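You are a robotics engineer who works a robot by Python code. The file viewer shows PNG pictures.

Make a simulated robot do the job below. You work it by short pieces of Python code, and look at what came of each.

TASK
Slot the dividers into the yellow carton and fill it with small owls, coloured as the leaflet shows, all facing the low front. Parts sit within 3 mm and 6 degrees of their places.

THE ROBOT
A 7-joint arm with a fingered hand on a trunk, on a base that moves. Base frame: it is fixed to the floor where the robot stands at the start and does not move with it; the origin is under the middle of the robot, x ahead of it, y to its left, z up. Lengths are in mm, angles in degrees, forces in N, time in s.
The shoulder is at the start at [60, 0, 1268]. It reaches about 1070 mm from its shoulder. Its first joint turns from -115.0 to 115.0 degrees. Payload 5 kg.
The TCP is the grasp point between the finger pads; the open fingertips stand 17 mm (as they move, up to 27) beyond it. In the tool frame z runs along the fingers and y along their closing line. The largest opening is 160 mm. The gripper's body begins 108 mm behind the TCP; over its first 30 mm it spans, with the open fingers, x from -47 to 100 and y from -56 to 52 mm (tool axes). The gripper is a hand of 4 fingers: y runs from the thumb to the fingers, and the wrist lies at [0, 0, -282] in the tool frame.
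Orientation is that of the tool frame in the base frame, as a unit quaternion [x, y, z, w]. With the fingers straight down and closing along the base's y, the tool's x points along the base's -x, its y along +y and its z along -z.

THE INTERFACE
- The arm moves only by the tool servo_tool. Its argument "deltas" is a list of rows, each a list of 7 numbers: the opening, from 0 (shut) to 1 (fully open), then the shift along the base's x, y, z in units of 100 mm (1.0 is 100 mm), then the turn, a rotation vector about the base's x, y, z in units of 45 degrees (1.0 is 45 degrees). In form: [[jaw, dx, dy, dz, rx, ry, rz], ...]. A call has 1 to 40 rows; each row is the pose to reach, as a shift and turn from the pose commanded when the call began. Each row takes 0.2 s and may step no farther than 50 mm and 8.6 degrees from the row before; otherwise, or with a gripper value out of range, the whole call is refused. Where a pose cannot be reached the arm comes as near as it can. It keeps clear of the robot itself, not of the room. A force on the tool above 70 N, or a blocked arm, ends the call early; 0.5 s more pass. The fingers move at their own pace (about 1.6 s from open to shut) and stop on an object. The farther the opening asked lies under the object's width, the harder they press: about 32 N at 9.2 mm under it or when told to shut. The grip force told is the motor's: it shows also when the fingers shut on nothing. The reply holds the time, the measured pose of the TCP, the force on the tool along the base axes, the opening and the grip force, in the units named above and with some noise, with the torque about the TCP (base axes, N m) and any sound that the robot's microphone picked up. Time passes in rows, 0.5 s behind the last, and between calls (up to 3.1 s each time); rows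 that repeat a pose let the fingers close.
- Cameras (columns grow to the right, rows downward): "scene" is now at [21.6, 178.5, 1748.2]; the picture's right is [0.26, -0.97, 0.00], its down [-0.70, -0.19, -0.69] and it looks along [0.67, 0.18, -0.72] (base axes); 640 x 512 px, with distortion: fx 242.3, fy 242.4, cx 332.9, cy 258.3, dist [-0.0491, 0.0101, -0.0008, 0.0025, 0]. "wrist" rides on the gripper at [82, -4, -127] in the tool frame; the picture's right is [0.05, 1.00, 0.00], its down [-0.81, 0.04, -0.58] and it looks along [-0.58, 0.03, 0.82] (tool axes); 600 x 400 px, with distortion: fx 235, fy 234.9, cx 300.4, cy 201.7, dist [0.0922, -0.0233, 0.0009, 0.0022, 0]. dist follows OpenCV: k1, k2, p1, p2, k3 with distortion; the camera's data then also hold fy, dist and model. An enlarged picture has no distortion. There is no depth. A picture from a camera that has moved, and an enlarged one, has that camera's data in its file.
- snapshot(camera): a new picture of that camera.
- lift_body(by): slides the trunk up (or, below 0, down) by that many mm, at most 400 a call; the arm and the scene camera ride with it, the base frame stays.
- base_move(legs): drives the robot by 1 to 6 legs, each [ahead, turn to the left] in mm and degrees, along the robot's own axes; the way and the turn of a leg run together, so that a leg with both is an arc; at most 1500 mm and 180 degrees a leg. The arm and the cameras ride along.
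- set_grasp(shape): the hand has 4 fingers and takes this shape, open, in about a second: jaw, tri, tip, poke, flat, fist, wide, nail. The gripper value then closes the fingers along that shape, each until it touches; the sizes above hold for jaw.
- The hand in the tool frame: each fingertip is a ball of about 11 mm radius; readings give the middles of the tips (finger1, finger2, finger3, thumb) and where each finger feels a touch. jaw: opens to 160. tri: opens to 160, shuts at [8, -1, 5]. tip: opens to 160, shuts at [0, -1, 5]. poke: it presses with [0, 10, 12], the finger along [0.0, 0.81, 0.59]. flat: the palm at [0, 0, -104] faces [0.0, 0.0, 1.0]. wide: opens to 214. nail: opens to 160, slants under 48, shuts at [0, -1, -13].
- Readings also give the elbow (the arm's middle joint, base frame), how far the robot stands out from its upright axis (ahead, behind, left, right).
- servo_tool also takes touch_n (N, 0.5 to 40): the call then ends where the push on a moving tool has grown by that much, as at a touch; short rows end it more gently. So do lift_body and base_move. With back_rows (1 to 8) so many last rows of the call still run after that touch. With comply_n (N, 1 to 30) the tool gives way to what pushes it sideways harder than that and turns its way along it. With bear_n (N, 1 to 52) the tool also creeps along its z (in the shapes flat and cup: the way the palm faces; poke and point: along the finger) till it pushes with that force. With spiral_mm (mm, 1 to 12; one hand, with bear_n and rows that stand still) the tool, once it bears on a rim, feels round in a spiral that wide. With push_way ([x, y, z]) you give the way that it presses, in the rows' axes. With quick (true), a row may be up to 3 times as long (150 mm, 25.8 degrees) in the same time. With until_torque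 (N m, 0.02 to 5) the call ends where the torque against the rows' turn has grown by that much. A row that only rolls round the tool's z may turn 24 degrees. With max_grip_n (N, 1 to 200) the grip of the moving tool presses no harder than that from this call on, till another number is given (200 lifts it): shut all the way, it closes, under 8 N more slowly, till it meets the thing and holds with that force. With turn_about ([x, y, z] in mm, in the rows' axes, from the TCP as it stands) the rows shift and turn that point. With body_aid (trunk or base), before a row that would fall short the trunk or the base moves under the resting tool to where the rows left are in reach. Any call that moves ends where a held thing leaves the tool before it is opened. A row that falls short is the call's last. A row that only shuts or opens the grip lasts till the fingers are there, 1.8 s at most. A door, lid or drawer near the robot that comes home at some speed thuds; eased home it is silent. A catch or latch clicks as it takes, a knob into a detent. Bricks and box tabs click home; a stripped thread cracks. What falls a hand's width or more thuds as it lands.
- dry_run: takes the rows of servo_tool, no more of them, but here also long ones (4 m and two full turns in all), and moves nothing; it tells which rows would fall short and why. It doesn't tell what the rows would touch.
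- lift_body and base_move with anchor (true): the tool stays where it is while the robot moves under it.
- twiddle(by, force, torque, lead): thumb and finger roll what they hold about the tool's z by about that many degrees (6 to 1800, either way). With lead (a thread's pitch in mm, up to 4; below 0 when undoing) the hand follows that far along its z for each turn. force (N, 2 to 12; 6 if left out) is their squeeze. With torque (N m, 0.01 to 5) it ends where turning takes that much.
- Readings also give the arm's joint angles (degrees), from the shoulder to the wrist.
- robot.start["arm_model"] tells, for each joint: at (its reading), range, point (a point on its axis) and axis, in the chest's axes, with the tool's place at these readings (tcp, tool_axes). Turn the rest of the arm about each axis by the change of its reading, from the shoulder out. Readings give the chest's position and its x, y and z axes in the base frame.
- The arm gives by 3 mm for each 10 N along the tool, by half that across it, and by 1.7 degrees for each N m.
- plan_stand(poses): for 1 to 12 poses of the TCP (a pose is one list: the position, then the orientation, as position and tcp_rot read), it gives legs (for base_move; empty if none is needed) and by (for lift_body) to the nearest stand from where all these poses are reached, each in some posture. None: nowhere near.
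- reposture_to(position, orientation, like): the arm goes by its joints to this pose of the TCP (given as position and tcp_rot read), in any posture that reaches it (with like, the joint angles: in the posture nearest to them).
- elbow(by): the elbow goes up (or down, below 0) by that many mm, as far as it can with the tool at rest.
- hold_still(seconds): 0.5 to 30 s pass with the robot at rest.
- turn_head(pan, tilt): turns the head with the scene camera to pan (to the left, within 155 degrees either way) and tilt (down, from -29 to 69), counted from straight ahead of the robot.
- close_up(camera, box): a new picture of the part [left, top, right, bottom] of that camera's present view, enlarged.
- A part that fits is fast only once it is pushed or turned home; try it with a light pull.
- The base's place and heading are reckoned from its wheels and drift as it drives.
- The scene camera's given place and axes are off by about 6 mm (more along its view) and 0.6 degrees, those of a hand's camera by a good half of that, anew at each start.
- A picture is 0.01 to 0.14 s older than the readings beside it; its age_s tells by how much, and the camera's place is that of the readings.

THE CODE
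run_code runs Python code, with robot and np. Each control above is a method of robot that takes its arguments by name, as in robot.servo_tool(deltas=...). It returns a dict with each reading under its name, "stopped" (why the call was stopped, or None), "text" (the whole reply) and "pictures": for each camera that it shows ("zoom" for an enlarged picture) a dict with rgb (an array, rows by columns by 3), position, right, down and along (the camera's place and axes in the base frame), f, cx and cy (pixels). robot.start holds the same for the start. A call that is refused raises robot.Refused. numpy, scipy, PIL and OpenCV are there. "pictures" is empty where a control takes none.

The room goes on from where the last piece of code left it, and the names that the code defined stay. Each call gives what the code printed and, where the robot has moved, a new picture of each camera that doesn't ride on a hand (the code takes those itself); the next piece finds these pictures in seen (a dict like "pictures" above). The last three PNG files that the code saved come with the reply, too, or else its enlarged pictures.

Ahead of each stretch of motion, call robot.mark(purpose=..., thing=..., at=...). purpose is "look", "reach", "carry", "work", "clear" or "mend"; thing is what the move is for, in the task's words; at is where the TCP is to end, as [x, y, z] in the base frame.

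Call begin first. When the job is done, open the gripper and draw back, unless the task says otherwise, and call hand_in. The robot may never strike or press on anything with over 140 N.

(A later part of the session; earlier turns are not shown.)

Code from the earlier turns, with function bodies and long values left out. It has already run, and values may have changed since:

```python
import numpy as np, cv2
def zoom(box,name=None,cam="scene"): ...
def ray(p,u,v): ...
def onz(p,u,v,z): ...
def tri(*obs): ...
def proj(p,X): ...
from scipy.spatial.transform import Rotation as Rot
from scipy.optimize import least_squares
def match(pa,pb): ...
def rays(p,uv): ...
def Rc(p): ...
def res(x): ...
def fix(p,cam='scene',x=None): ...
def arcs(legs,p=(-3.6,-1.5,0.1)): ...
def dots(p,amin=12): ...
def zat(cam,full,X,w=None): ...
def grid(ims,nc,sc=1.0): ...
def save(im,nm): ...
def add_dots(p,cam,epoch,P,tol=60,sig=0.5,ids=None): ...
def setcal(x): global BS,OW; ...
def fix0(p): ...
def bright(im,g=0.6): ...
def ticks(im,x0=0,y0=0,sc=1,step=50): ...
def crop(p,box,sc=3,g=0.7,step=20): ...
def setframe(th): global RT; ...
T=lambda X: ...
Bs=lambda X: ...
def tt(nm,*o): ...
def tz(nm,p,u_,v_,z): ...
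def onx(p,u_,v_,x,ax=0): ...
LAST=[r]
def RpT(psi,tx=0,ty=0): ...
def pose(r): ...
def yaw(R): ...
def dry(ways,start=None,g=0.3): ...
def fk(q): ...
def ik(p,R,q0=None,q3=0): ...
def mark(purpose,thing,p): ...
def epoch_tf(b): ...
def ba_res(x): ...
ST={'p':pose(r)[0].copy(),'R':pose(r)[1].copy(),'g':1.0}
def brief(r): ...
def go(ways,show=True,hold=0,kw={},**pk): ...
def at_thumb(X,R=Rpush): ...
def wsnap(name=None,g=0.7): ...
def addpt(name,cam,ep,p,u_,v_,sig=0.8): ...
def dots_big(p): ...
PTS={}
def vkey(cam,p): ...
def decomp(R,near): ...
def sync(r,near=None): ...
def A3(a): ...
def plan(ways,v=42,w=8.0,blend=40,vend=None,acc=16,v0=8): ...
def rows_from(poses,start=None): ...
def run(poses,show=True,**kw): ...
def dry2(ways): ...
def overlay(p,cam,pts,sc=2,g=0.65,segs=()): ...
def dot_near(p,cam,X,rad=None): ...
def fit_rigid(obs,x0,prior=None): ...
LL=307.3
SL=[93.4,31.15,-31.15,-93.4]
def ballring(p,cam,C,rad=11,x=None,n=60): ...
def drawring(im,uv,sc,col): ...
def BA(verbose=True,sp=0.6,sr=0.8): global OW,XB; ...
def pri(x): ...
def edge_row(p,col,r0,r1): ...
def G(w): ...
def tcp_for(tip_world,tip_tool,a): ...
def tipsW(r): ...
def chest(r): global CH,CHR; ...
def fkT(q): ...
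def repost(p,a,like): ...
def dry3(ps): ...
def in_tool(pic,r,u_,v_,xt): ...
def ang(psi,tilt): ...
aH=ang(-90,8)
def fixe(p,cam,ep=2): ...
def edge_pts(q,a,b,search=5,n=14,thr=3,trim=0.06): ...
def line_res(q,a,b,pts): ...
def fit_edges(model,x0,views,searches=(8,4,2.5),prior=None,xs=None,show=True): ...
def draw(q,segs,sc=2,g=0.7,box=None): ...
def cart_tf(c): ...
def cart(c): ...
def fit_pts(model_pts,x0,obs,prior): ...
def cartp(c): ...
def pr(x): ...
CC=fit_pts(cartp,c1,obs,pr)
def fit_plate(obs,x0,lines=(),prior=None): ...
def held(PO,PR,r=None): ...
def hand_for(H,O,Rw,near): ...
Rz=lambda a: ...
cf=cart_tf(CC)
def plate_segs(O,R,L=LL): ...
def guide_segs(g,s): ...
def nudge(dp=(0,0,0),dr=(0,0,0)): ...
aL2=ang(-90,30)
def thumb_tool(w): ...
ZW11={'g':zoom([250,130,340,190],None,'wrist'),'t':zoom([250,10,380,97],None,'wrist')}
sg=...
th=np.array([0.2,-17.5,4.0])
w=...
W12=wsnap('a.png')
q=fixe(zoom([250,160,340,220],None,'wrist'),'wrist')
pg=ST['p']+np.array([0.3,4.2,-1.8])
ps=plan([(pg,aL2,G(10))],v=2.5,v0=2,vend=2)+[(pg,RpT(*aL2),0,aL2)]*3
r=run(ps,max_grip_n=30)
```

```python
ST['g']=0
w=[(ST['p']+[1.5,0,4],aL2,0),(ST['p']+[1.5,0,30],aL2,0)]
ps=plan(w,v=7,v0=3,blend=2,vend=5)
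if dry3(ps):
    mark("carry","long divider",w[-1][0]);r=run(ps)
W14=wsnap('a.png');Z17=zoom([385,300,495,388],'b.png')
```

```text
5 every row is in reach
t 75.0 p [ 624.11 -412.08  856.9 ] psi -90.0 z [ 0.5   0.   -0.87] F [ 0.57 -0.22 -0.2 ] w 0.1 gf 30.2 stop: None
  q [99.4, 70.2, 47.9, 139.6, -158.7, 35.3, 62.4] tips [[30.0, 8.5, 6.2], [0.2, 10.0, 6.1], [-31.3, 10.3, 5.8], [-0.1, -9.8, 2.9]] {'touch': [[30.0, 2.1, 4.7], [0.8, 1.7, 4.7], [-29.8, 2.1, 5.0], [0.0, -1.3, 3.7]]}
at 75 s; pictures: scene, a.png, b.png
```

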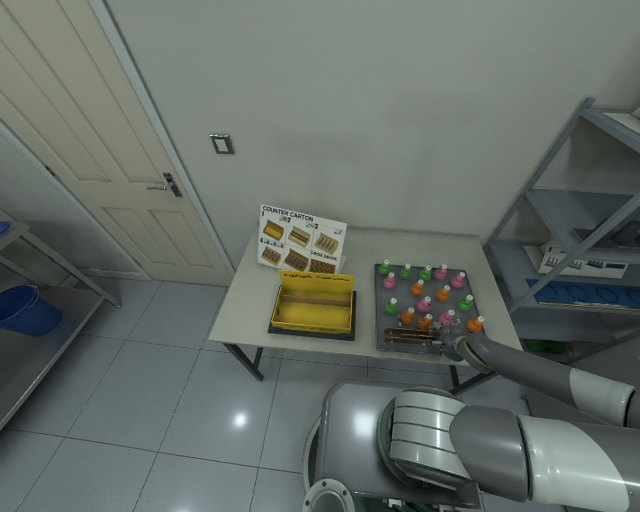

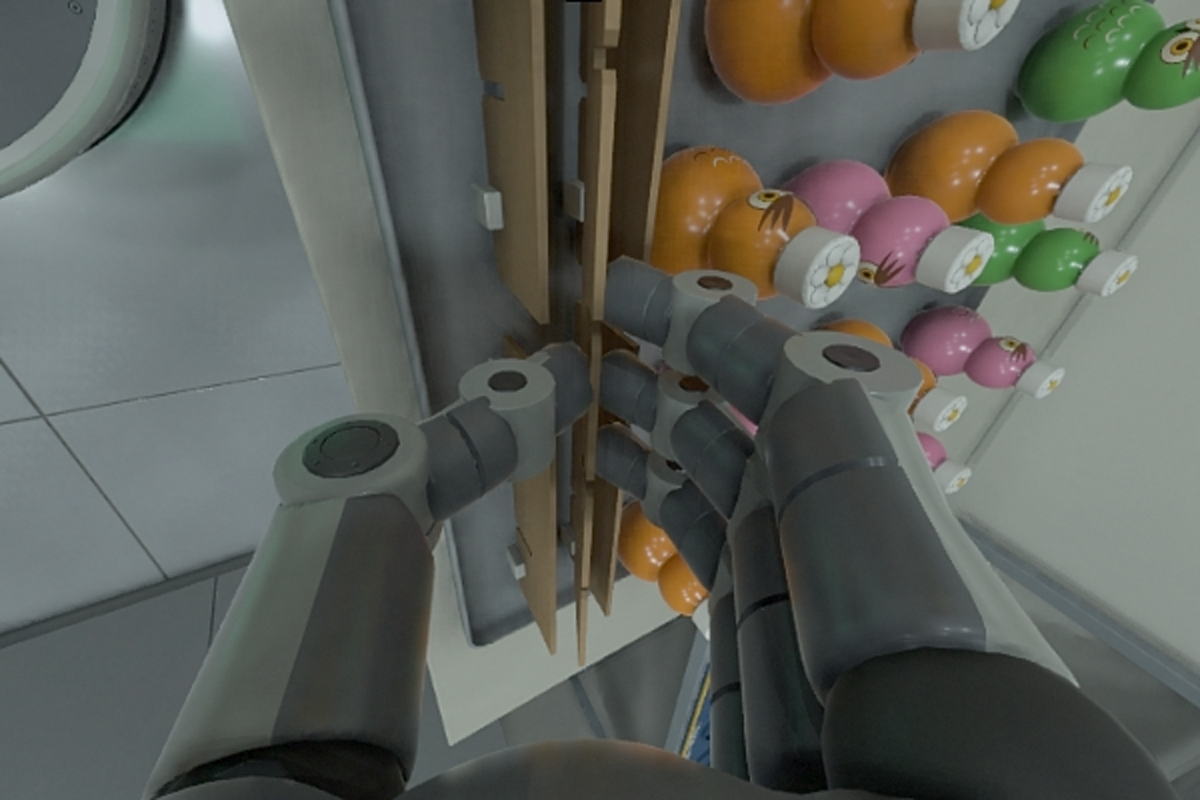

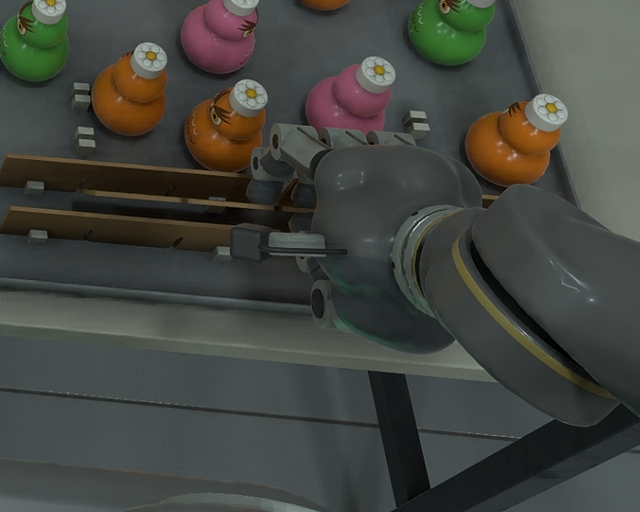

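```python
aH=ang(-90,8.7)
w=[(ST['p']+[2,0,40],aL2,0,16),([672,-380,945],ang(-90,14),0),([697,-150,948],aH,0),([695.5,93.5,940],aH,0),([695.5,93.5,900],aH,0,14)]
ps=plan(w,v=38,w=5,blend=50,acc=10)
if dry3(ps):
    mark("carry","long divider",w[-1][0]);r=run(ps)
W15=wsnap('a.png');Z18=zoom([258,262,368,350],'b.png')
```

```text
22 every row is in reach
t 79.8 p [695.73  94.12 900.4 ] psi -89.9 z [ 0.15  0.01 -0.99] F [-0.33 -0.15  0.1 ] w 0.1 gf 30.0 stop: None
  q [6.8, 60.6, 53.7, 115.5, -99.4, 56.0, 84.8] tips [[30.0, 8.5, 6.2], [0.2, 10.0, 6.1], [-31.3, 10.3, 5.8], [-0.1, -9.8, 2.9]] {'touch': [[30.7, 2.0, 4.8], [0.2, 2.5, 5.7], [-30.1, 2.1, 5.6], [0.1, -1.0, 3.8]]}
at 80 s; pictures: scene, a.png, b.png
```

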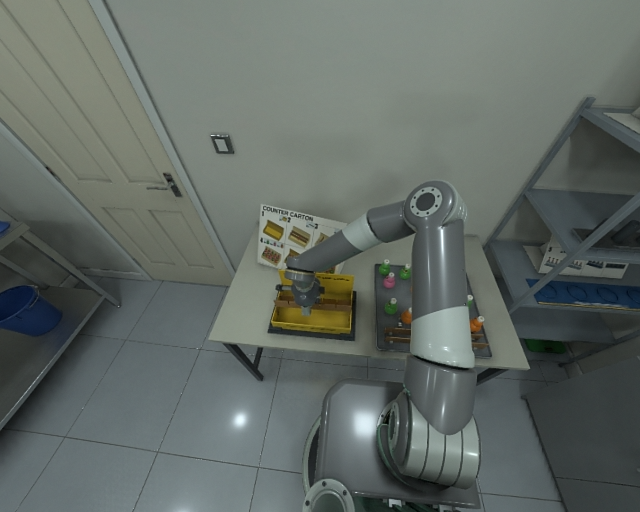

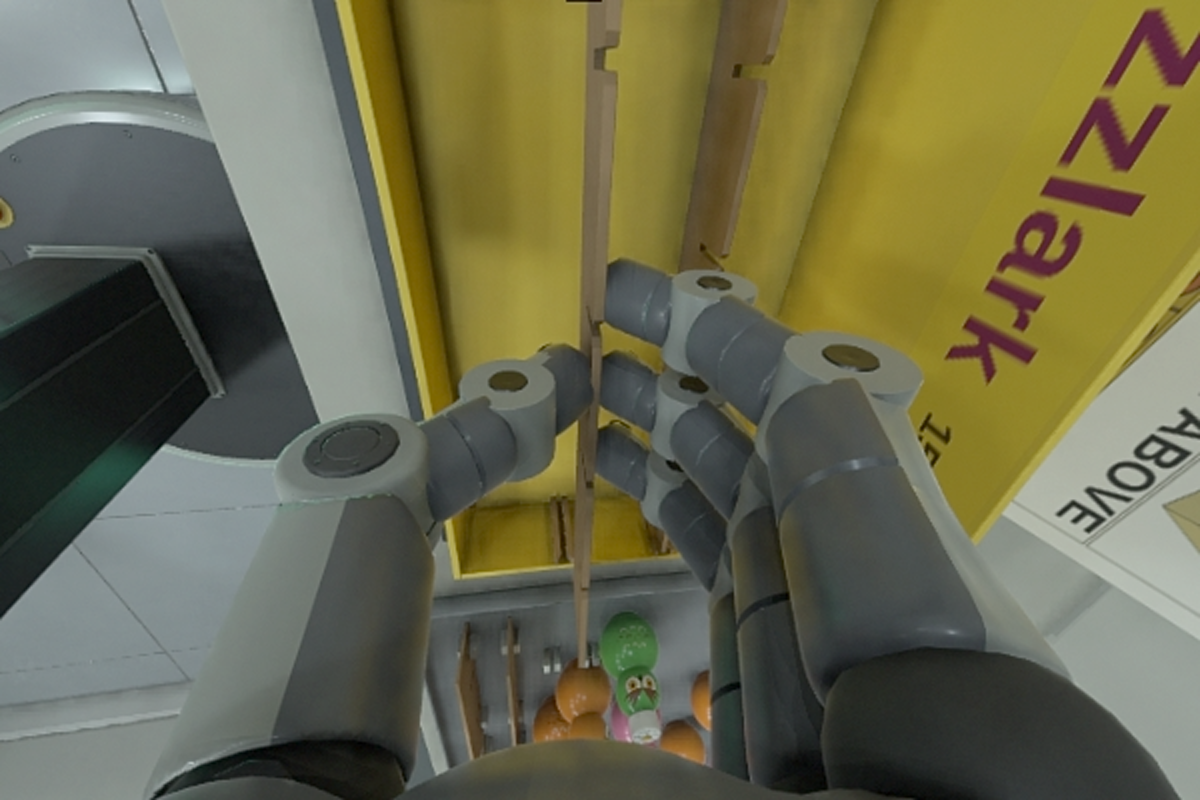

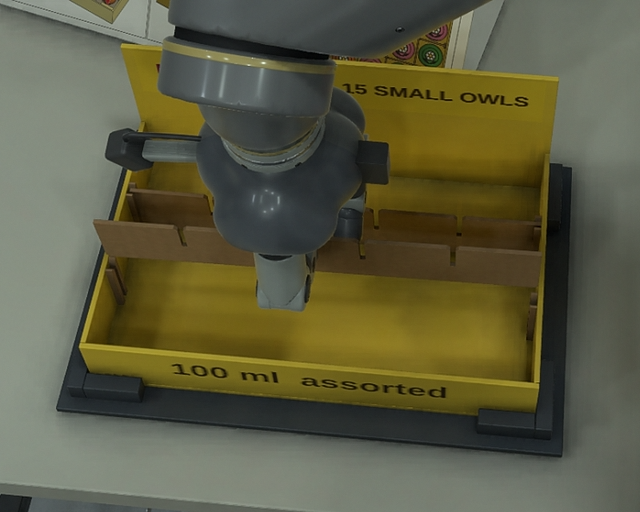

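```python
Z19={'L':zoom([266,291,306,323]),'R':zoom([322,295,362,327])}
ZW15={'e':zoom([220,240,370,340],None,'wrist'),'s':zoom([275,5,395,85],None,'wrist')}
save(np.hstack([crop(Z19['L'],(0,0,400,512),1.5,0.8,50),crop(Z19['R'],(150,0,550,512),1.5,0.8,50)]),'a.png')
save(np.vstack([crop(ZW15['e'],(0,0,600,400),1.6,0.6,50),crop(ZW15['s'],(0,0,600,400),1.6,0.6,50)]),'b.png')
```

```text
at 80 s; pictures: a.png, b.png
```

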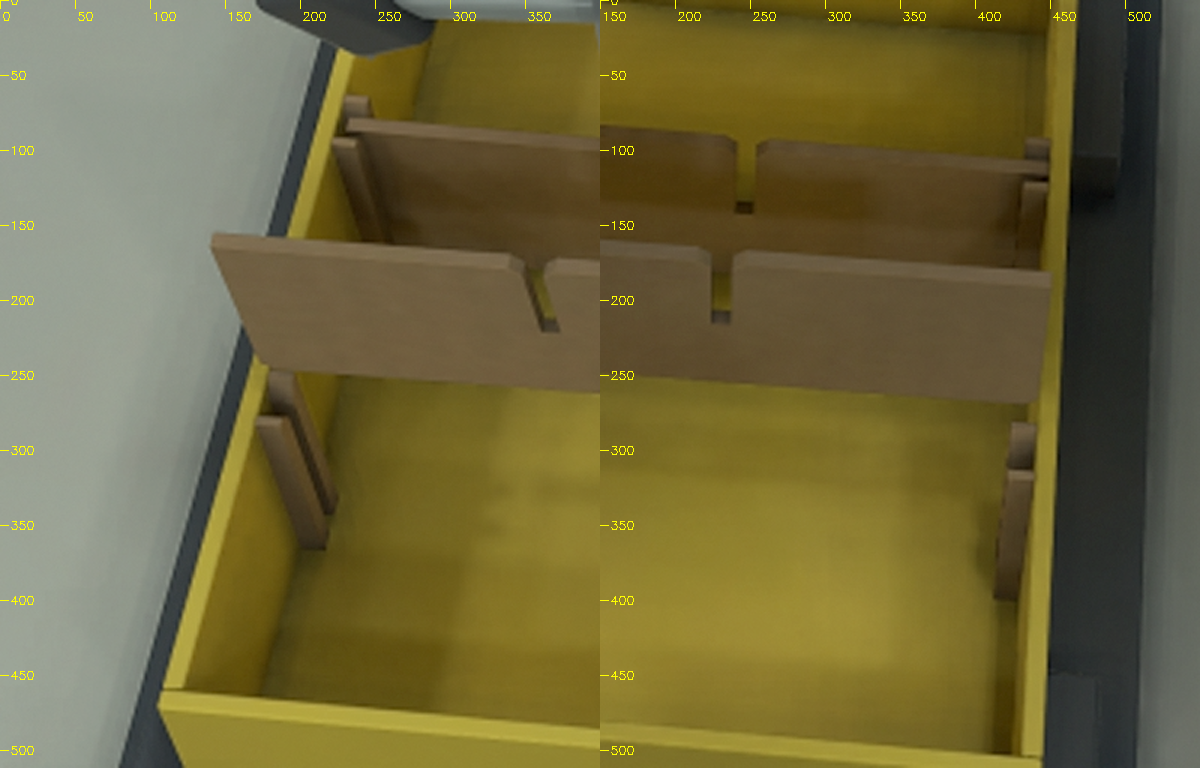

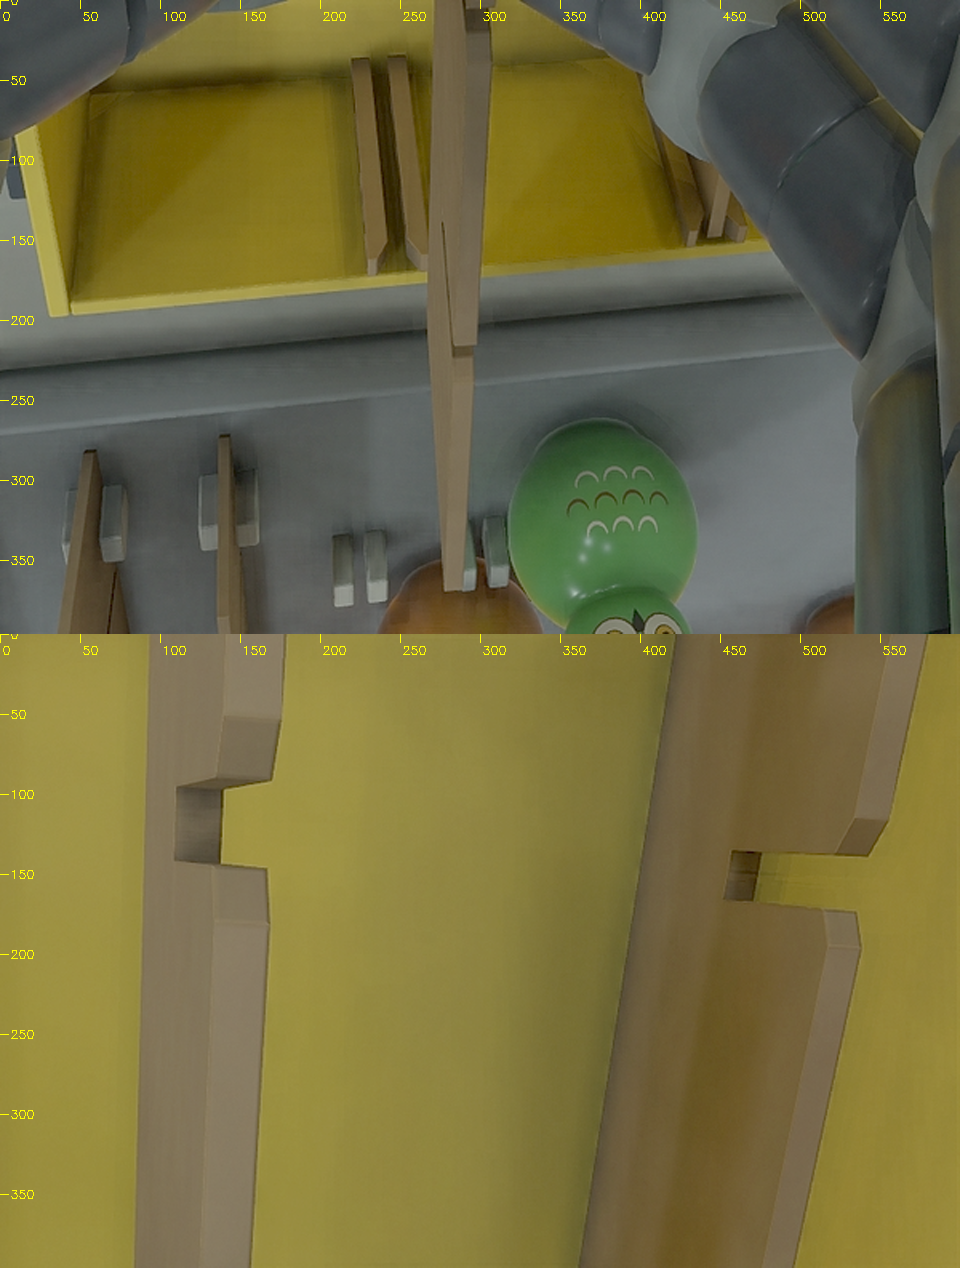

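```python
def shifted(q,d):
    R=np.c_[q['right'],q['down'],q['along']];R2=R@Rot.from_rotvec(d[:3]/1000).as_matrix()
    o=dict(q);o['position']=q['position']+R@d[3:];o['right'],o['down'],o['along']=R2.T;return o
qs=fixe(ZW15['s'],'wrist');qe=fixe(ZW15['e'],'wrist');ql=fixe(Z19['L'],'scene');qr=fixe(Z19['R'],'scene')
def f(x):
    O=x[:3];R=Rot.from_rotvec(x[3:6]/100).as_matrix();h,sd_,y1,zf=x[6:10];d=x[10:16];LL_=x[16];s_=shifted(qs,d);e_=shifted(qe,d)
    c=CC.copy();c[8]=zf;P=cartp(c)
    A=lambda *X:O+R@np.array(X,float);B=lambda X,Y,Z:cf(31.15+X,y1+Y,zf+Z)
    ob=[(s_,A(-1.5,SL[0]+4.9,h),(139,52),.5),(s_,A(1.5,SL[0]+4.9,h),(175.5,53),.5),(s_,A(-1.5,SL[0]-4.9,h),(133,180),.5),(s_,A(1.5,SL[0]-4.9,h),(168.5,181),.5),(s_,A(-1.5,SL[0]+2,sd_),(110,95.5),.5),(s_,A(-1.5,SL[0]-2,sd_),(109,141),.5),
     (e_,A(-1.5,-LL_/2,h),(278,368.5),.7),(e_,A(1.5,-LL_/2,h),(289.5,368),.7),
     (ql,A(1.5,LL_/2,h),(142,155),.5),(ql,A(-1.5,LL_/2,h),(141,164.5),.5),(ql,A(-1.5,SL[0],sd_),(367,221),.5),(ql,A(-1.5,LL_/2-3,0),(181,246),.5),(qr,A(-1.5,-LL_/2,h),(449,190),.5),(qr,A(-1.5,SL[3],sd_),(230.5,215),.5),(qr,A(-1.5,-LL_/2+3,0),(433,268),.5),
     (s_,B(1.5,SL[0]+4.9,h),(555,116),.4),(s_,B(1.5,SL[0]-4.9,h),(538,196),.4),(s_,B(-1.5,SL[0]+2,sd_),(458,135),.4),(s_,B(-1.5,SL[0]-2,sd_),(452,166),.4),(e_,B(0,-LL_/2,h),(446.5,147.5),.5),
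     (ql,B(1.5,LL_/2,h),(232,79),.5),(qr,B(-1.5,SL[3],sd_),(246,142),.5),
     (e_,P['FRb0'],(220,37),.5),(e_,P['FRb3'],(253,35),.5),(e_,P['FRo'],(32,198),.4),(e_,P['FRt0'],(230,163),.4),
     (ql,P['FLb0'],(217,366),.5),(ql,P['FLt0'],(188,278),.5),(qr,P['FRb0'],(413,399),.5),(qr,P['FRt0'],(422,313),.5)]
    o=np.concatenate([(proj(q,Bs(X))[0]-uv)*w for q,X,uv,w in ob])
    return np.r_[o,line_res(s_,A(-1.5,100,0),A(-1.5,0,0),[(93,0),(84,395)])*.5,line_res(s_,B(-1.5,100,0),B(-1.5,0,0),[(421,0),(362,395)])*.3,d/[3,3,3,1,1,1],(zf-CC[8])/1.5,(LL_-307.5)/0.7,y1/1]
s=least_squares(f,np.r_[696,84,853,0,0,0,49,24,0,790,np.zeros(6),307.5]);print(s.fun.round(1));print(s.x)
PO=s.x[:3];PR=Rot.from_rotvec(s.x[3:6]/100).as_matrix();print(np.degrees(s.x[3:6]/100))
for X in [(0,LL/2,0),(0,-LL/2,0)]: print(X,PO+PR@X,cf(-31.15,X[1],0))
```

```text
[ 0.3 -4.   0.1 -3.3  0.3  3.2 -0.3  3.6  0.4  0.1  0.1  1.6 -0.  -0.   0.2 -0.4 -0.   0.8 -0.8  0.9  0.5  0.4  1.9  0.9  0.6  0.4 -1.  -0.1 -1.2  0.5 -0.7
 -1.9 -1.5  1.8  0.  -0.3  0.1  0.4 -0.8  0.6 -0.7  0.1 -1.3  0.   0.6 -0.4 -0.7 -0.4  0.3 -0.4  0.7  0.  -1.1 -0.9 -1.7  1.4 -1.7 -1.1 -1.3  1.3  0.2 -0.1
  0.3 -0.2  0.3 -0.9 -0.4 -0.1  1.1 -0.2  1.4  0.6 -1.1]
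[699.07  83.34 851.82  -0.98  -4.24   1.25  49.62  25.25  -1.06 791.33   0.95  -2.8   -1.21  -0.14   1.07  -0.23 307.92]
[-0.56 -2.43  0.72]
(0, 153.65, 0) [697.17 236.98 850.27] [694.   237.85   0.  ]
(0, -153.65, 0) [700.97 -70.29 853.37] [694.97 -69.45   0.  ]
at 80 s; pictures: none, as the robot has not moved
```

```python
CC[8]=791.3;P=cartp(CC)
def move_obj(PO,PR,O2,R2):
    "commanded hand pose that takes the held thing from (PO,PR) to (O2,R2)"
    p=pose(LAST[0])[0];dR=R2@PR.T
    return nudge(np.array(O2)+dR@(p-PO)-p,np.degrees(Rot.from_matrix(dR).as_rotvec()))
p1,a1_=move_obj(PO,PR,cf(-31.15,-0.5,849),Rz(CC[2]));print(p1,a1_)
mark("work","long divider",p1+[0,0,-59])
ps=plan([(p1,a1_,0)],v=3,w=0.8,v0=2,vend=2);r=run(ps,show=False)
r=go([(p1+[0,0,-60],a1_,0)],v=5,vend=3,v0=3,kw=dict(touch_n=4))
Z20=zoom([258,262,368,350],'a.png');W16=wsnap('b.png')
```

```text
[693.08  93.4  897.38] [-90.58   0.49  -6.27]
t 82.8 p [694.29  94.64 880.4 ] psi -90.2 z [ 0.11  0.   -0.99] F [-0.18  2.21  2.4 ] w 0.1 gf 30.1 stop: stopped in row 6: the force on the tool changed by as much as was asked; the commanded pose now lies on the row's line, as far along as the tool got
  q [6.4, 64.0, 52.7, 113.0, -98.5, 56.1, 82.8] tips [[30.0, 8.5, 6.2], [0.4, 8.7, 6.4], [-29.6, 8.6, 5.5], [-0.1, -9.8, 2.9]] {'touch': [[29.6, 2.3, 5.1], [-0.2, 1.9, 4.8], [-29.6, 2.6, 4.0], [-0.2, -1.6, 4.1]]}
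at 83 s; pictures: scene, a.png, b.png
```

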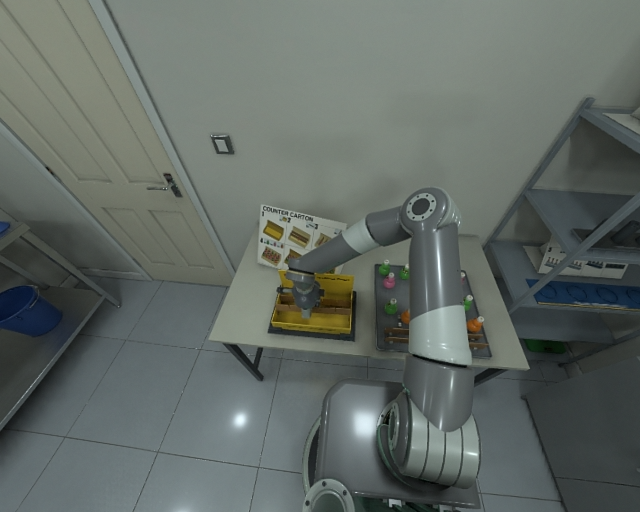

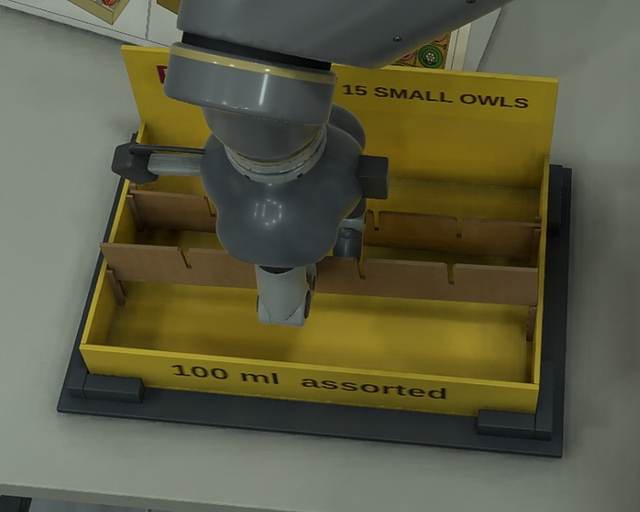

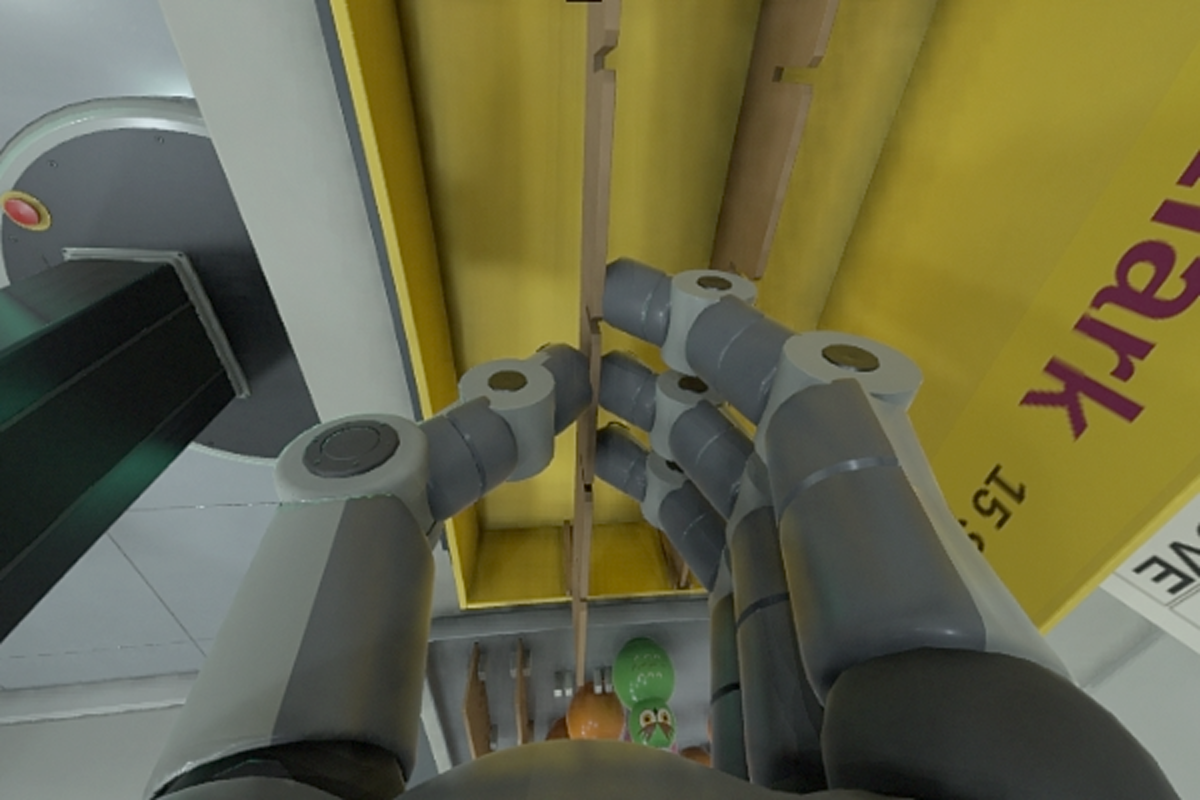

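```python
Z21={'L':zoom([266,291,306,323]),'R':zoom([322,295,362,327])}
ZW16={'e':zoom([235,250,355,350],None,'wrist'),'s':zoom([275,5,395,85],None,'wrist')}
save(np.hstack([crop(Z21['L'],(0,0,400,512),1.5,0.8,50),crop(Z21['R'],(150,0,550,512),1.5,0.8,50)]),'a.png')
save(np.vstack([crop(ZW16['e'],(0,0,600,400),1.6,0.6,50),crop(ZW16['s'],(0,0,600,400),1.6,0.6,50)]),'b.png')
print(LAST[0]['torque'],T(LAST[0]['torque']))
```

```text
[-0.19, -0.13, 0.07] [-0.23 -0.01  0.07]
at 83 s; pictures: a.png, b.png
```

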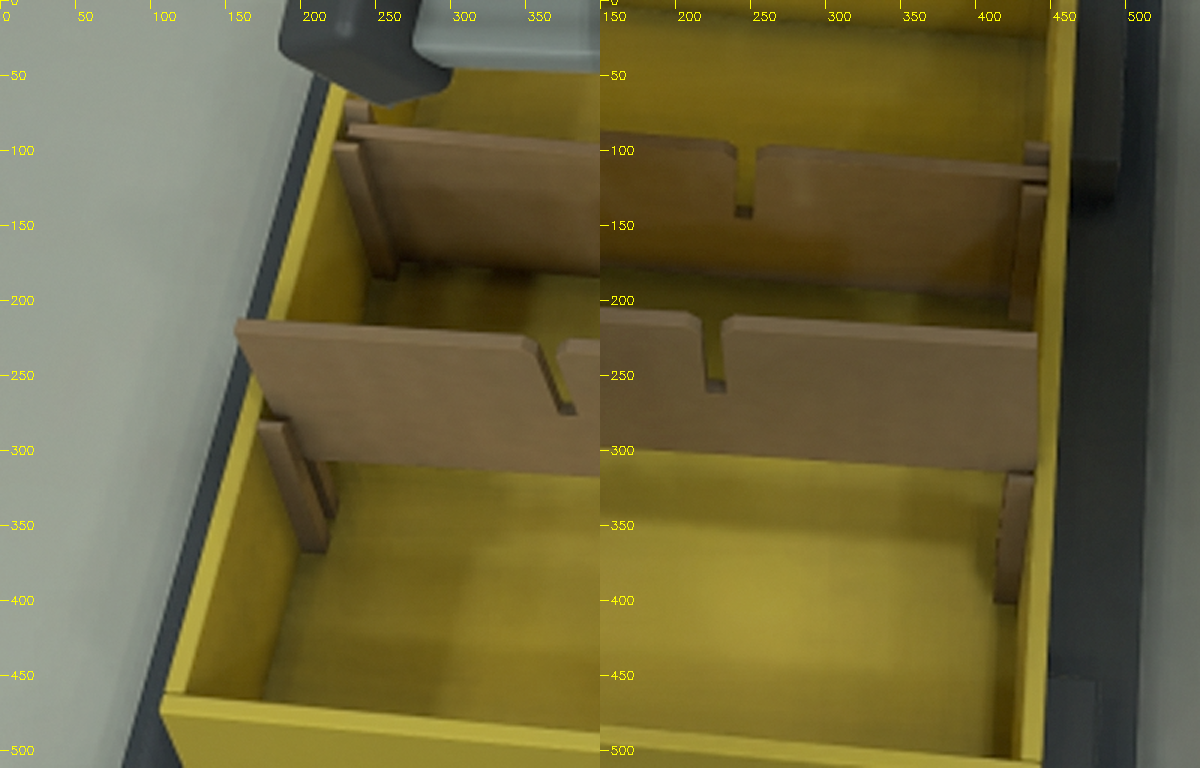

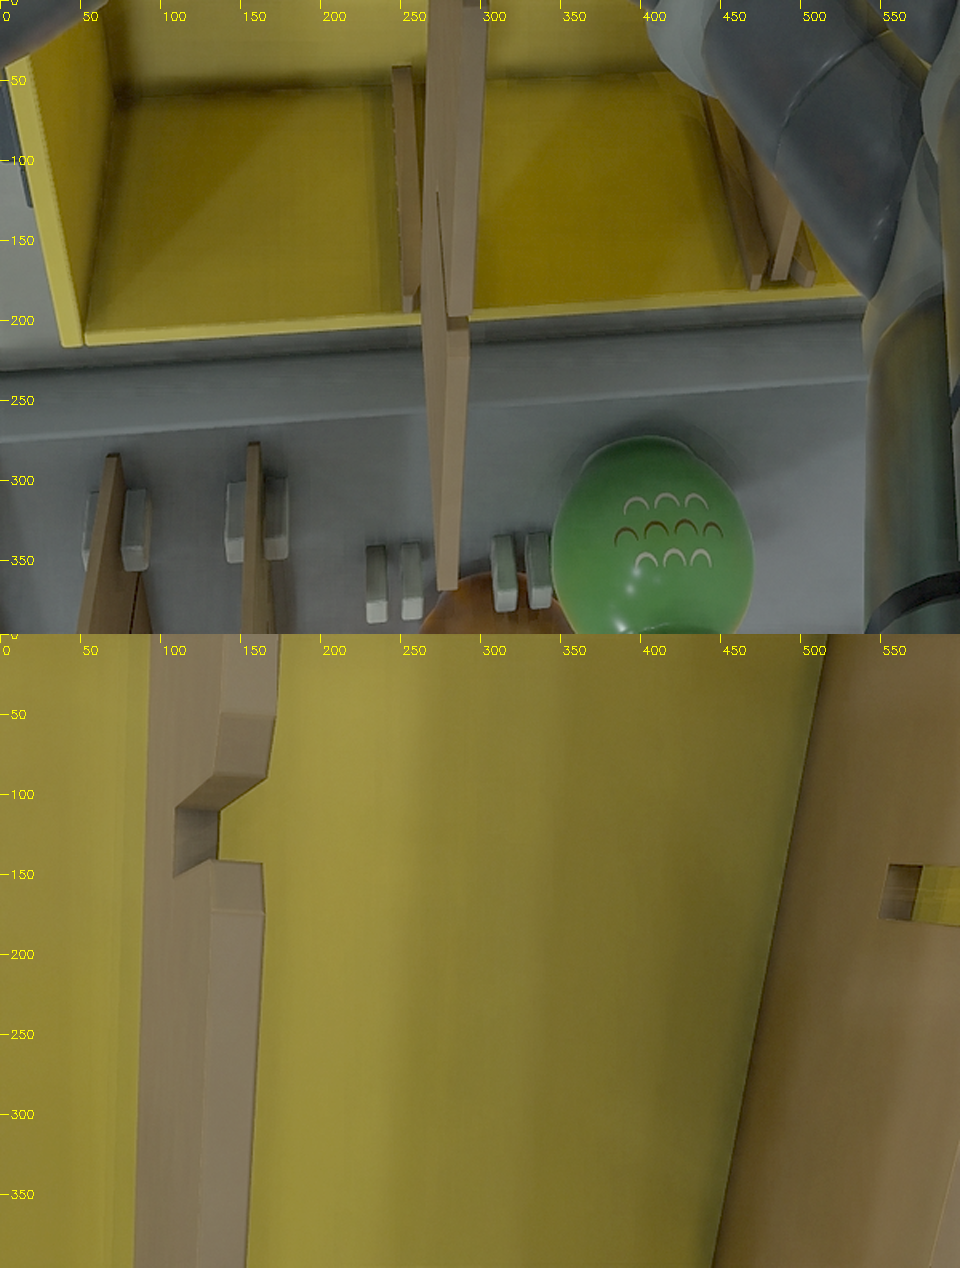

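```python
qs=fixe(ZW16['s'],'wrist');qe=fixe(ZW16['e'],'wrist');ql=fixe(Z21['L'],'scene');qr=fixe(Z21['R'],'scene')
h=49.7;sd_=25;LL=307.8
def f(x):
    O=x[:3];R=Rot.from_rotvec(x[3:6]/100).as_matrix();d=x[6:12];d2=np.r_[x[12:14],0,0,0,0];s_=shifted(qs,d);e_=shifted(qe,d);l_=shifted(ql,d2);r_=shifted(qr,d2)
    A=lambda *X:O+R@np.array(X,float);B=lambda X,Y,Z:cf(31.15+X,-1.06+Y,CC[8]+Z)
    ob=[(s_,A(-1.5,SL[0]+4.4,h),(137.5,49.5),.5),(s_,A(1.5,SL[0]+4.4,h),(172,51),.5),(s_,A(-1.5,SL[0]-4.4,h),(132,173),.5),(s_,A(1.5,SL[0]-4.4,h),(165.5,174.5),.5),(s_,A(-1.5,SL[0]+1.8,sd_),(110,108.5),.5),(s_,A(-1.5,SL[0]-1.8,sd_),(109,152),.5),
     (e_,A(-1.5,-LL/2,h),(274,368.5),.7),(e_,A(1.5,-LL/2,h),(285.5,368),.7),
     (l_,A(1.5,LL/2,h),(158,212),.5),(l_,A(-1.5,LL/2,h),(156,221),.5),(l_,A(-1.5,SL[0],sd_),(378,276),.5),(r_,A(-1.5,-LL/2,h),(440,231),.5),(r_,A(-1.5,SL[3],sd_),(227,261),.5),
     (s_,B(-1.5,SL[0]+1.8,sd_),(556,143.5),.4),(s_,B(-1.5,SL[0]-1.8,sd_),(550,178),.4),(e_,B(0,-LL/2,h),(487,174.5),.5),
     (l_,B(1.5,LL/2,h),(233,83),.5),(r_,B(-1.5,SL[3],sd_),(246,145),.5),
     (e_,P['FRb0'],(245,41),.5),(e_,P['FRo'],(39,217),.4),(e_,P['FRt0'],(252,185),.4),
     (l_,P['FLb0'],(218,368),.5),(l_,P['FLt0'],(189,281),.5),(r_,P['FRb0'],(411,402),.5),(r_,P['FRt0'],(421,316),.5)]
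    o=np.concatenate([(proj(q,Bs(X))[0]-uv)*w for q,X,uv,w in ob])
    return np.r_[o,line_res(s_,A(-1.5,100,0),A(-1.5,0,0),[(93,0),(83,395)])*.5,line_res(l_,A(-1.5,100,0),A(-1.5,0,0),[(250,309),(395,317)])*.5,line_res(r_,A(-1.5,100,0),A(-1.5,0,0),[(160,300),(400,313)])*.5,d/[3,3,3,1,1,1],x[12:14]/1]
s=least_squares(f,np.r_[696,84,833,0,0,0,np.zeros(8)]);print(s.fun.round(1));print(s.x)
PO=s.x[:3];PR=Rot.from_rotvec(s.x[3:6]/100).as_matrix();print(np.degrees(s.x[3:6]/100))
for X in [(0,LL/2,0),(0,-LL/2,0)]: print(X,PO+PR@X,cf(-31.15,np.sign(X[1])*CC[4]/2,CC[6]))
print((tipsW(LAST[0])-PO)@PR)
```

```text
[-0.  -0.6  0.3 -0.   0.1 -0.   0.1  0.3 -0.3  0.4 -0.5 -0.3 -0.5  0.1  0.2 -0.3  0.1 -0.1 -0.2  0.1  0.9  0.1  0.7  0.1 -0.2 -0.  -0.1  0.6 -0.4 -0.1 -0.7
  0.4  0.1 -0.5 -0.5  0.2  0.8 -0.1  0.6 -0.6  0.7  0.4 -0.3 -0.6 -0.9  1.3  0.  -1.2 -0.1  1.2  0.3  0.   0.1 -0.3  0.8 -0.  -0.1  0.  -0.3 -0.7 -0.3  1.
  0.  -0.4]
[694.02  82.26 831.78  -6.1    0.08  -0.12  -0.17   0.04  -0.91  -0.68  -0.3    0.95   0.01  -0.45]
[-3.49  0.05 -0.07]
(0, 153.9, 0) [694.19 235.87 822.4 ] [693.99 239.22 842.98]
(0, -153.9, 0) [693.84 -71.36 841.16] [694.98 -70.81 842.98]
[[  9.4   39.65  45.95]
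 [  9.56  10.12  43.89]
 [  9.3  -19.88  42.86]
 [ -9.21   9.56  45.36]]
at 83 s; pictures: none, as the robot has not moved
```

```python
pa,aa=move_obj(PO,PR,PO+[0.3,1.8,1.5],Rot.from_rotvec(np.radians([0.6,0,0.1])).as_matrix()@PR)
p1,a1_=move_obj(PO,PR,cf(-31.15,0,831.5),Rz(CC[2]));print(pa,aa,p1,a1_)
mark("mend","long divider",p1+[0,0,-41])
ps=plan([(pa,aa,0),(p1,a1_,0)],v=2.5,w=0.7,v0=1.5,vend=2,blend=1);r=run(ps,touch_n=5)
if not r['stopped']: r=go([(p1+[0,0,-43],a1_,0)],v=5,vend=3,v0=3,kw=dict(touch_n=4))
Z20=zoom([258,262,368,350],'a.png');W16=wsnap('b.png')
```

```text
[694.57  95.93 882.03] [-90.13   0.75  -6.1 ] [694.68  93.6  880.79] [-90.14   3.65  -6.14]
t 84.4 p [692.66  92.7  879.8 ] psi -90.7 z [ 0.11  0.07 -0.99] F [0.05 0.09 0.  ] w 0.1 gf 29.7 stop: None
  q [9.9, 64.2, 53.6, 115.4, -100.2, 51.7, 85.4] tips [[30.0, 8.5, 6.2], [0.4, 8.7, 6.4], [-29.9, 9.9, 4.7], [-0.1, -9.8, 2.9]] {'touch': [[29.7, 0.5, 5.2], [0.3, 2.1, 4.5], [-29.9, 2.1, 4.1], [0.2, -0.7, 4.3]]}
t 87.0 p [693.24  92.7  840.2 ] psi -90.7 z [ 0.11  0.07 -0.99] F [0.67 0.53 0.4 ] w 0.1 gf 30.2 stop: stopped in row 9: the force on the tool changed by as much as was asked; the commanded pose now lies on the row's line, as far along as the tool got
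  q [7.3, 68.0, 49.7, 113.2, -104.1, 49.8, 88.7] tips [[30.0, 8.5, 6.2], [0.4, 8.7, 6.4], [-29.9, 9.9, 4.7], [-0.1, -9.8, 2.9]] {'touch': [[30.9, 0.9, 4.8], [0.5, 2.1, 5.5], [-29.0, 2.0, 3.9], [-0.1, -0.9, 3.9]]}
at 87 s; pictures: scene, a.png, b.png
```

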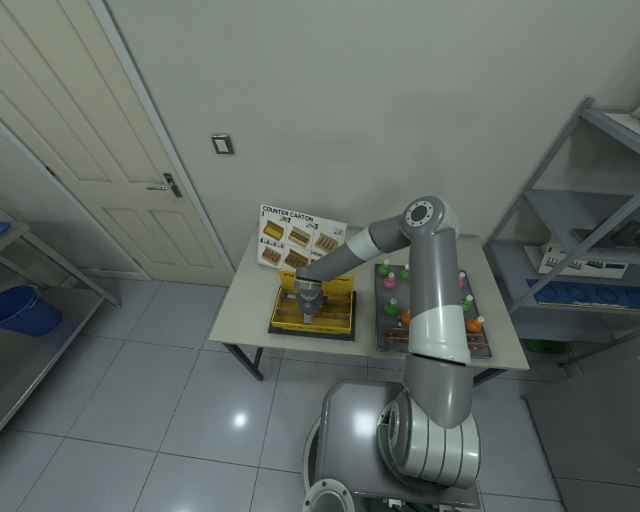

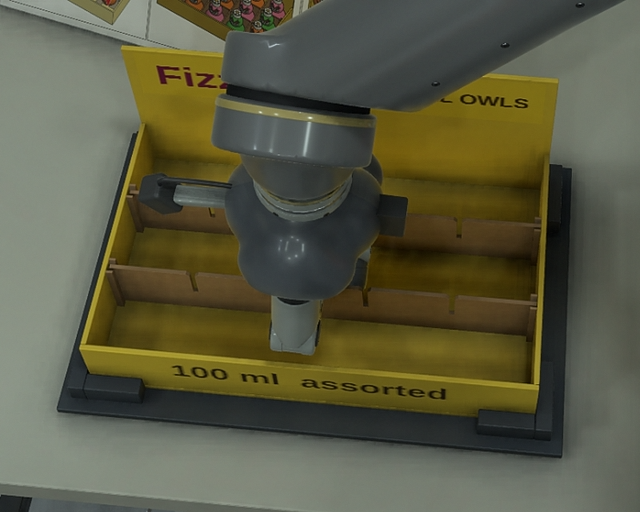

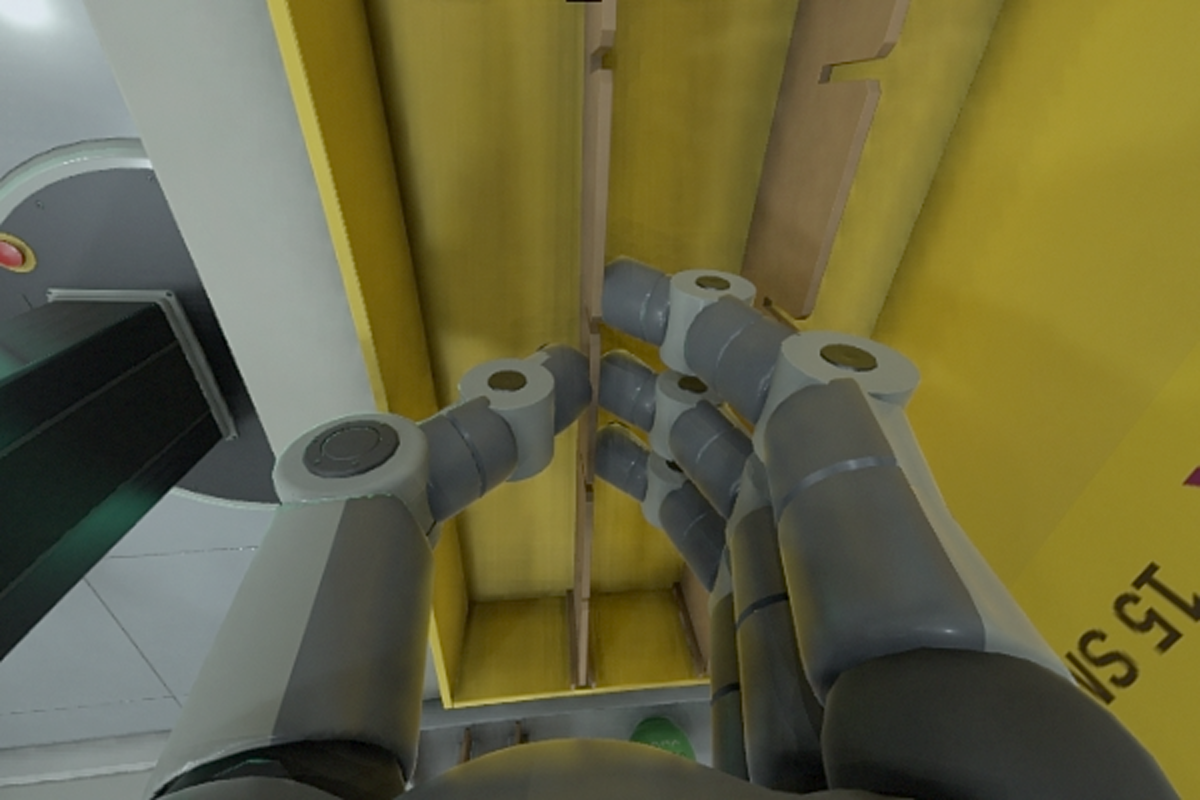

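```python
aS=ang(-90,15)
def short_grip(xback,yc,ztop=834): return tcp_for([xback+12.5,yc+15.6,ztop-5],[0,15,6],aS)
gS=short_grip(619.6,-305);print(gS)
p0_=ST['p'].copy();a0_=ST['a'].copy()
ps0=[(p0_,ST['R'],G(8),a0_)]*2;ST['g']=G(8)
w=[(p0_+[0,0,45],a0_,G(8),16),([680,-60,900],ang(-90,8),G(8)),(gS+[5,20,65],aS,G(8)),(gS+[0,0,24],aS,G(8),14)]
ps=plan(w,v=42,w=6,blend=50)
if dry3(ps0+ps):
    mark("clear","long divider",p0_+[0,0,45])
    r=run(ps0,show=False)
    mark("reach","short divider",w[-1][0])
    r=run(ps)
print(tipsW(r))
W17=wsnap();ZC=zoom([260,262,366,347],'b.png')
def short_segs(xb,yc,zt=834):
    return [((xb,yc+91.25,zt),(xb,yc-91.25,zt)),((xb-3,yc+91.25,zt),(xb-3,yc-91.25,zt)),((xb-3,yc-91.25,zt),(xb-1,yc-91.25,zt-50))]
save(draw(fixe(zoom([225,20,405,320],None,'wrist'),'wrist'),short_segs(619.6,-305)+short_segs(656.3,-304.7)),'a.png')
```

```text
[ 616.06 -289.4   830.91]
18 every row is in reach
t 91.8 p [ 616.   -288.32  855.6 ] psi -90.0 z [ 0.26  0.01 -0.97] F [-0.08  0.63  0.7 ] w 8.2 gf 0.0 stop: None
  q [60.7, 54.6, 38.0, 143.7, -147.1, 36.1, 91.2] tips [[29.6, 14.0, 7.4], [0.0, 13.7, 4.9], [-30.4, 14.7, 5.7], [0.2, -17.5, 4.5]] {}
[[ 631.33 -258.63  852.38]
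 [ 630.5  -288.26  854.4 ]
 [ 631.77 -318.64  853.56]
 [ 600.25 -288.08  846.74]]
at 92 s; pictures: scene, b.png, a.png
```

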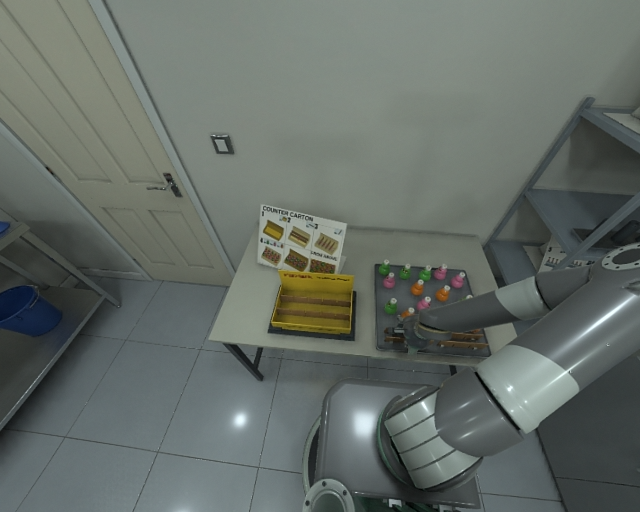

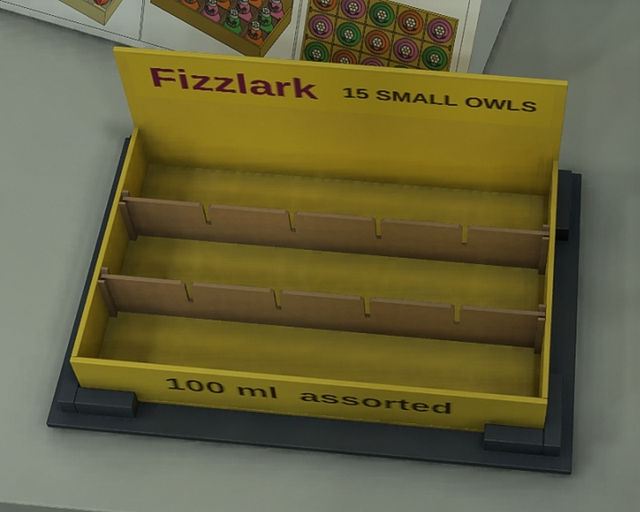

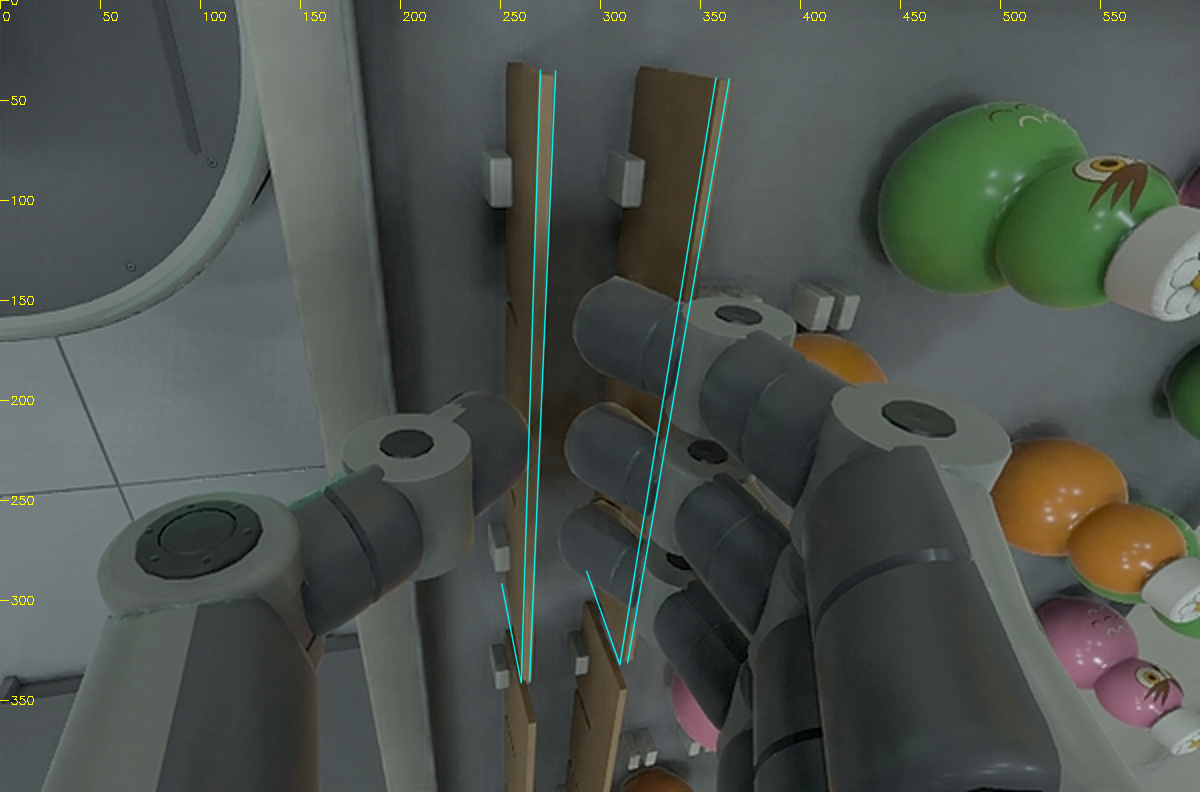

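```python
aP=ang(0,7.5)
def pick_short(dp,ytarget):
    pg=ST['p']+np.array(dp,float)
    mark("reach","short divider",pg)
    r=run(plan([(pg,aS,ST['g'])],v=8,v0=4,vend=3)+[(pg,RpT(*aS),0,aS)]*3,max_grip_n=22)
    if r['stopped'] or r['finger_force']<10 or any(t is None for t in r.get('touch',[None])): print('CHECK');return r
    ST['g']=0
    hv=np.array([702,ytarget-2,903.])
    w=[(pg+[0,0,24],ang(-90,11),0,9),(pg+[8,15,75],ang(-88,9),0),([690,-130,938],ang(-62,7.5),0),(hv+[0,0,32],aP,0),(hv,aP,0,14)]
    ps=plan(w,v=40,w=7,blend=40,acc=12,v0=3)
    if dry3(ps):
        mark("carry","short divider",hv);r=run(ps)
    return r
YS=[83.4+s_ for s_ in SL]
r=pick_short([0.8,-0.8,-25.3],YS[0])
W18=wsnap('a.png');Z22=zoom([258,262,368,350],'b.png')
```

```text
t 94.2 p [ 617.28 -290.26  829.4 ] psi -89.9 z [ 0.26  0.01 -0.97] F [ 0.17 -0.69  0.5 ] w 0.2 gf 21.9 stop: None
  q [60.3, 59.6, 36.3, 141.6, -151.2, 39.0, 91.0] tips [[30.5, 9.6, 6.0], [-0.1, 9.1, 5.8], [-30.6, 9.5, 6.0], [0.4, -12.1, 2.7]] {'mean force': [0.27, -0.2, 0.27], 'touch': [[30.2, 1.5, 4.2], [-0.1, 0.6, 4.3], [-29.8, 0.8, 5.3], [0.8, -2.7, 5.4]]}
21 every row is in reach
t 98.8 p [704.24 175.81 903.4 ] psi 0.1 z [-0.01  0.13 -0.99] F [-0.33 -0.15  0.5 ] w 0.2 gf 22.2 stop: None
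  q [0.5, 63.6, 51.5, 102.1, -76.8, 49.9, -21.2] tips [[30.5, 9.6, 6.0], [-0.1, 9.1, 5.8], [-30.6, 9.5, 6.0], [0.4, -12.1, 2.7]] {'touch': [[29.3, 1.5, 4.5], [-0.4, 0.8, 5.5], [-29.4, 1.2, 4.3], [0.0, -2.5, 5.4]]}
at 99 s; pictures: scene, a.png, b.png
```

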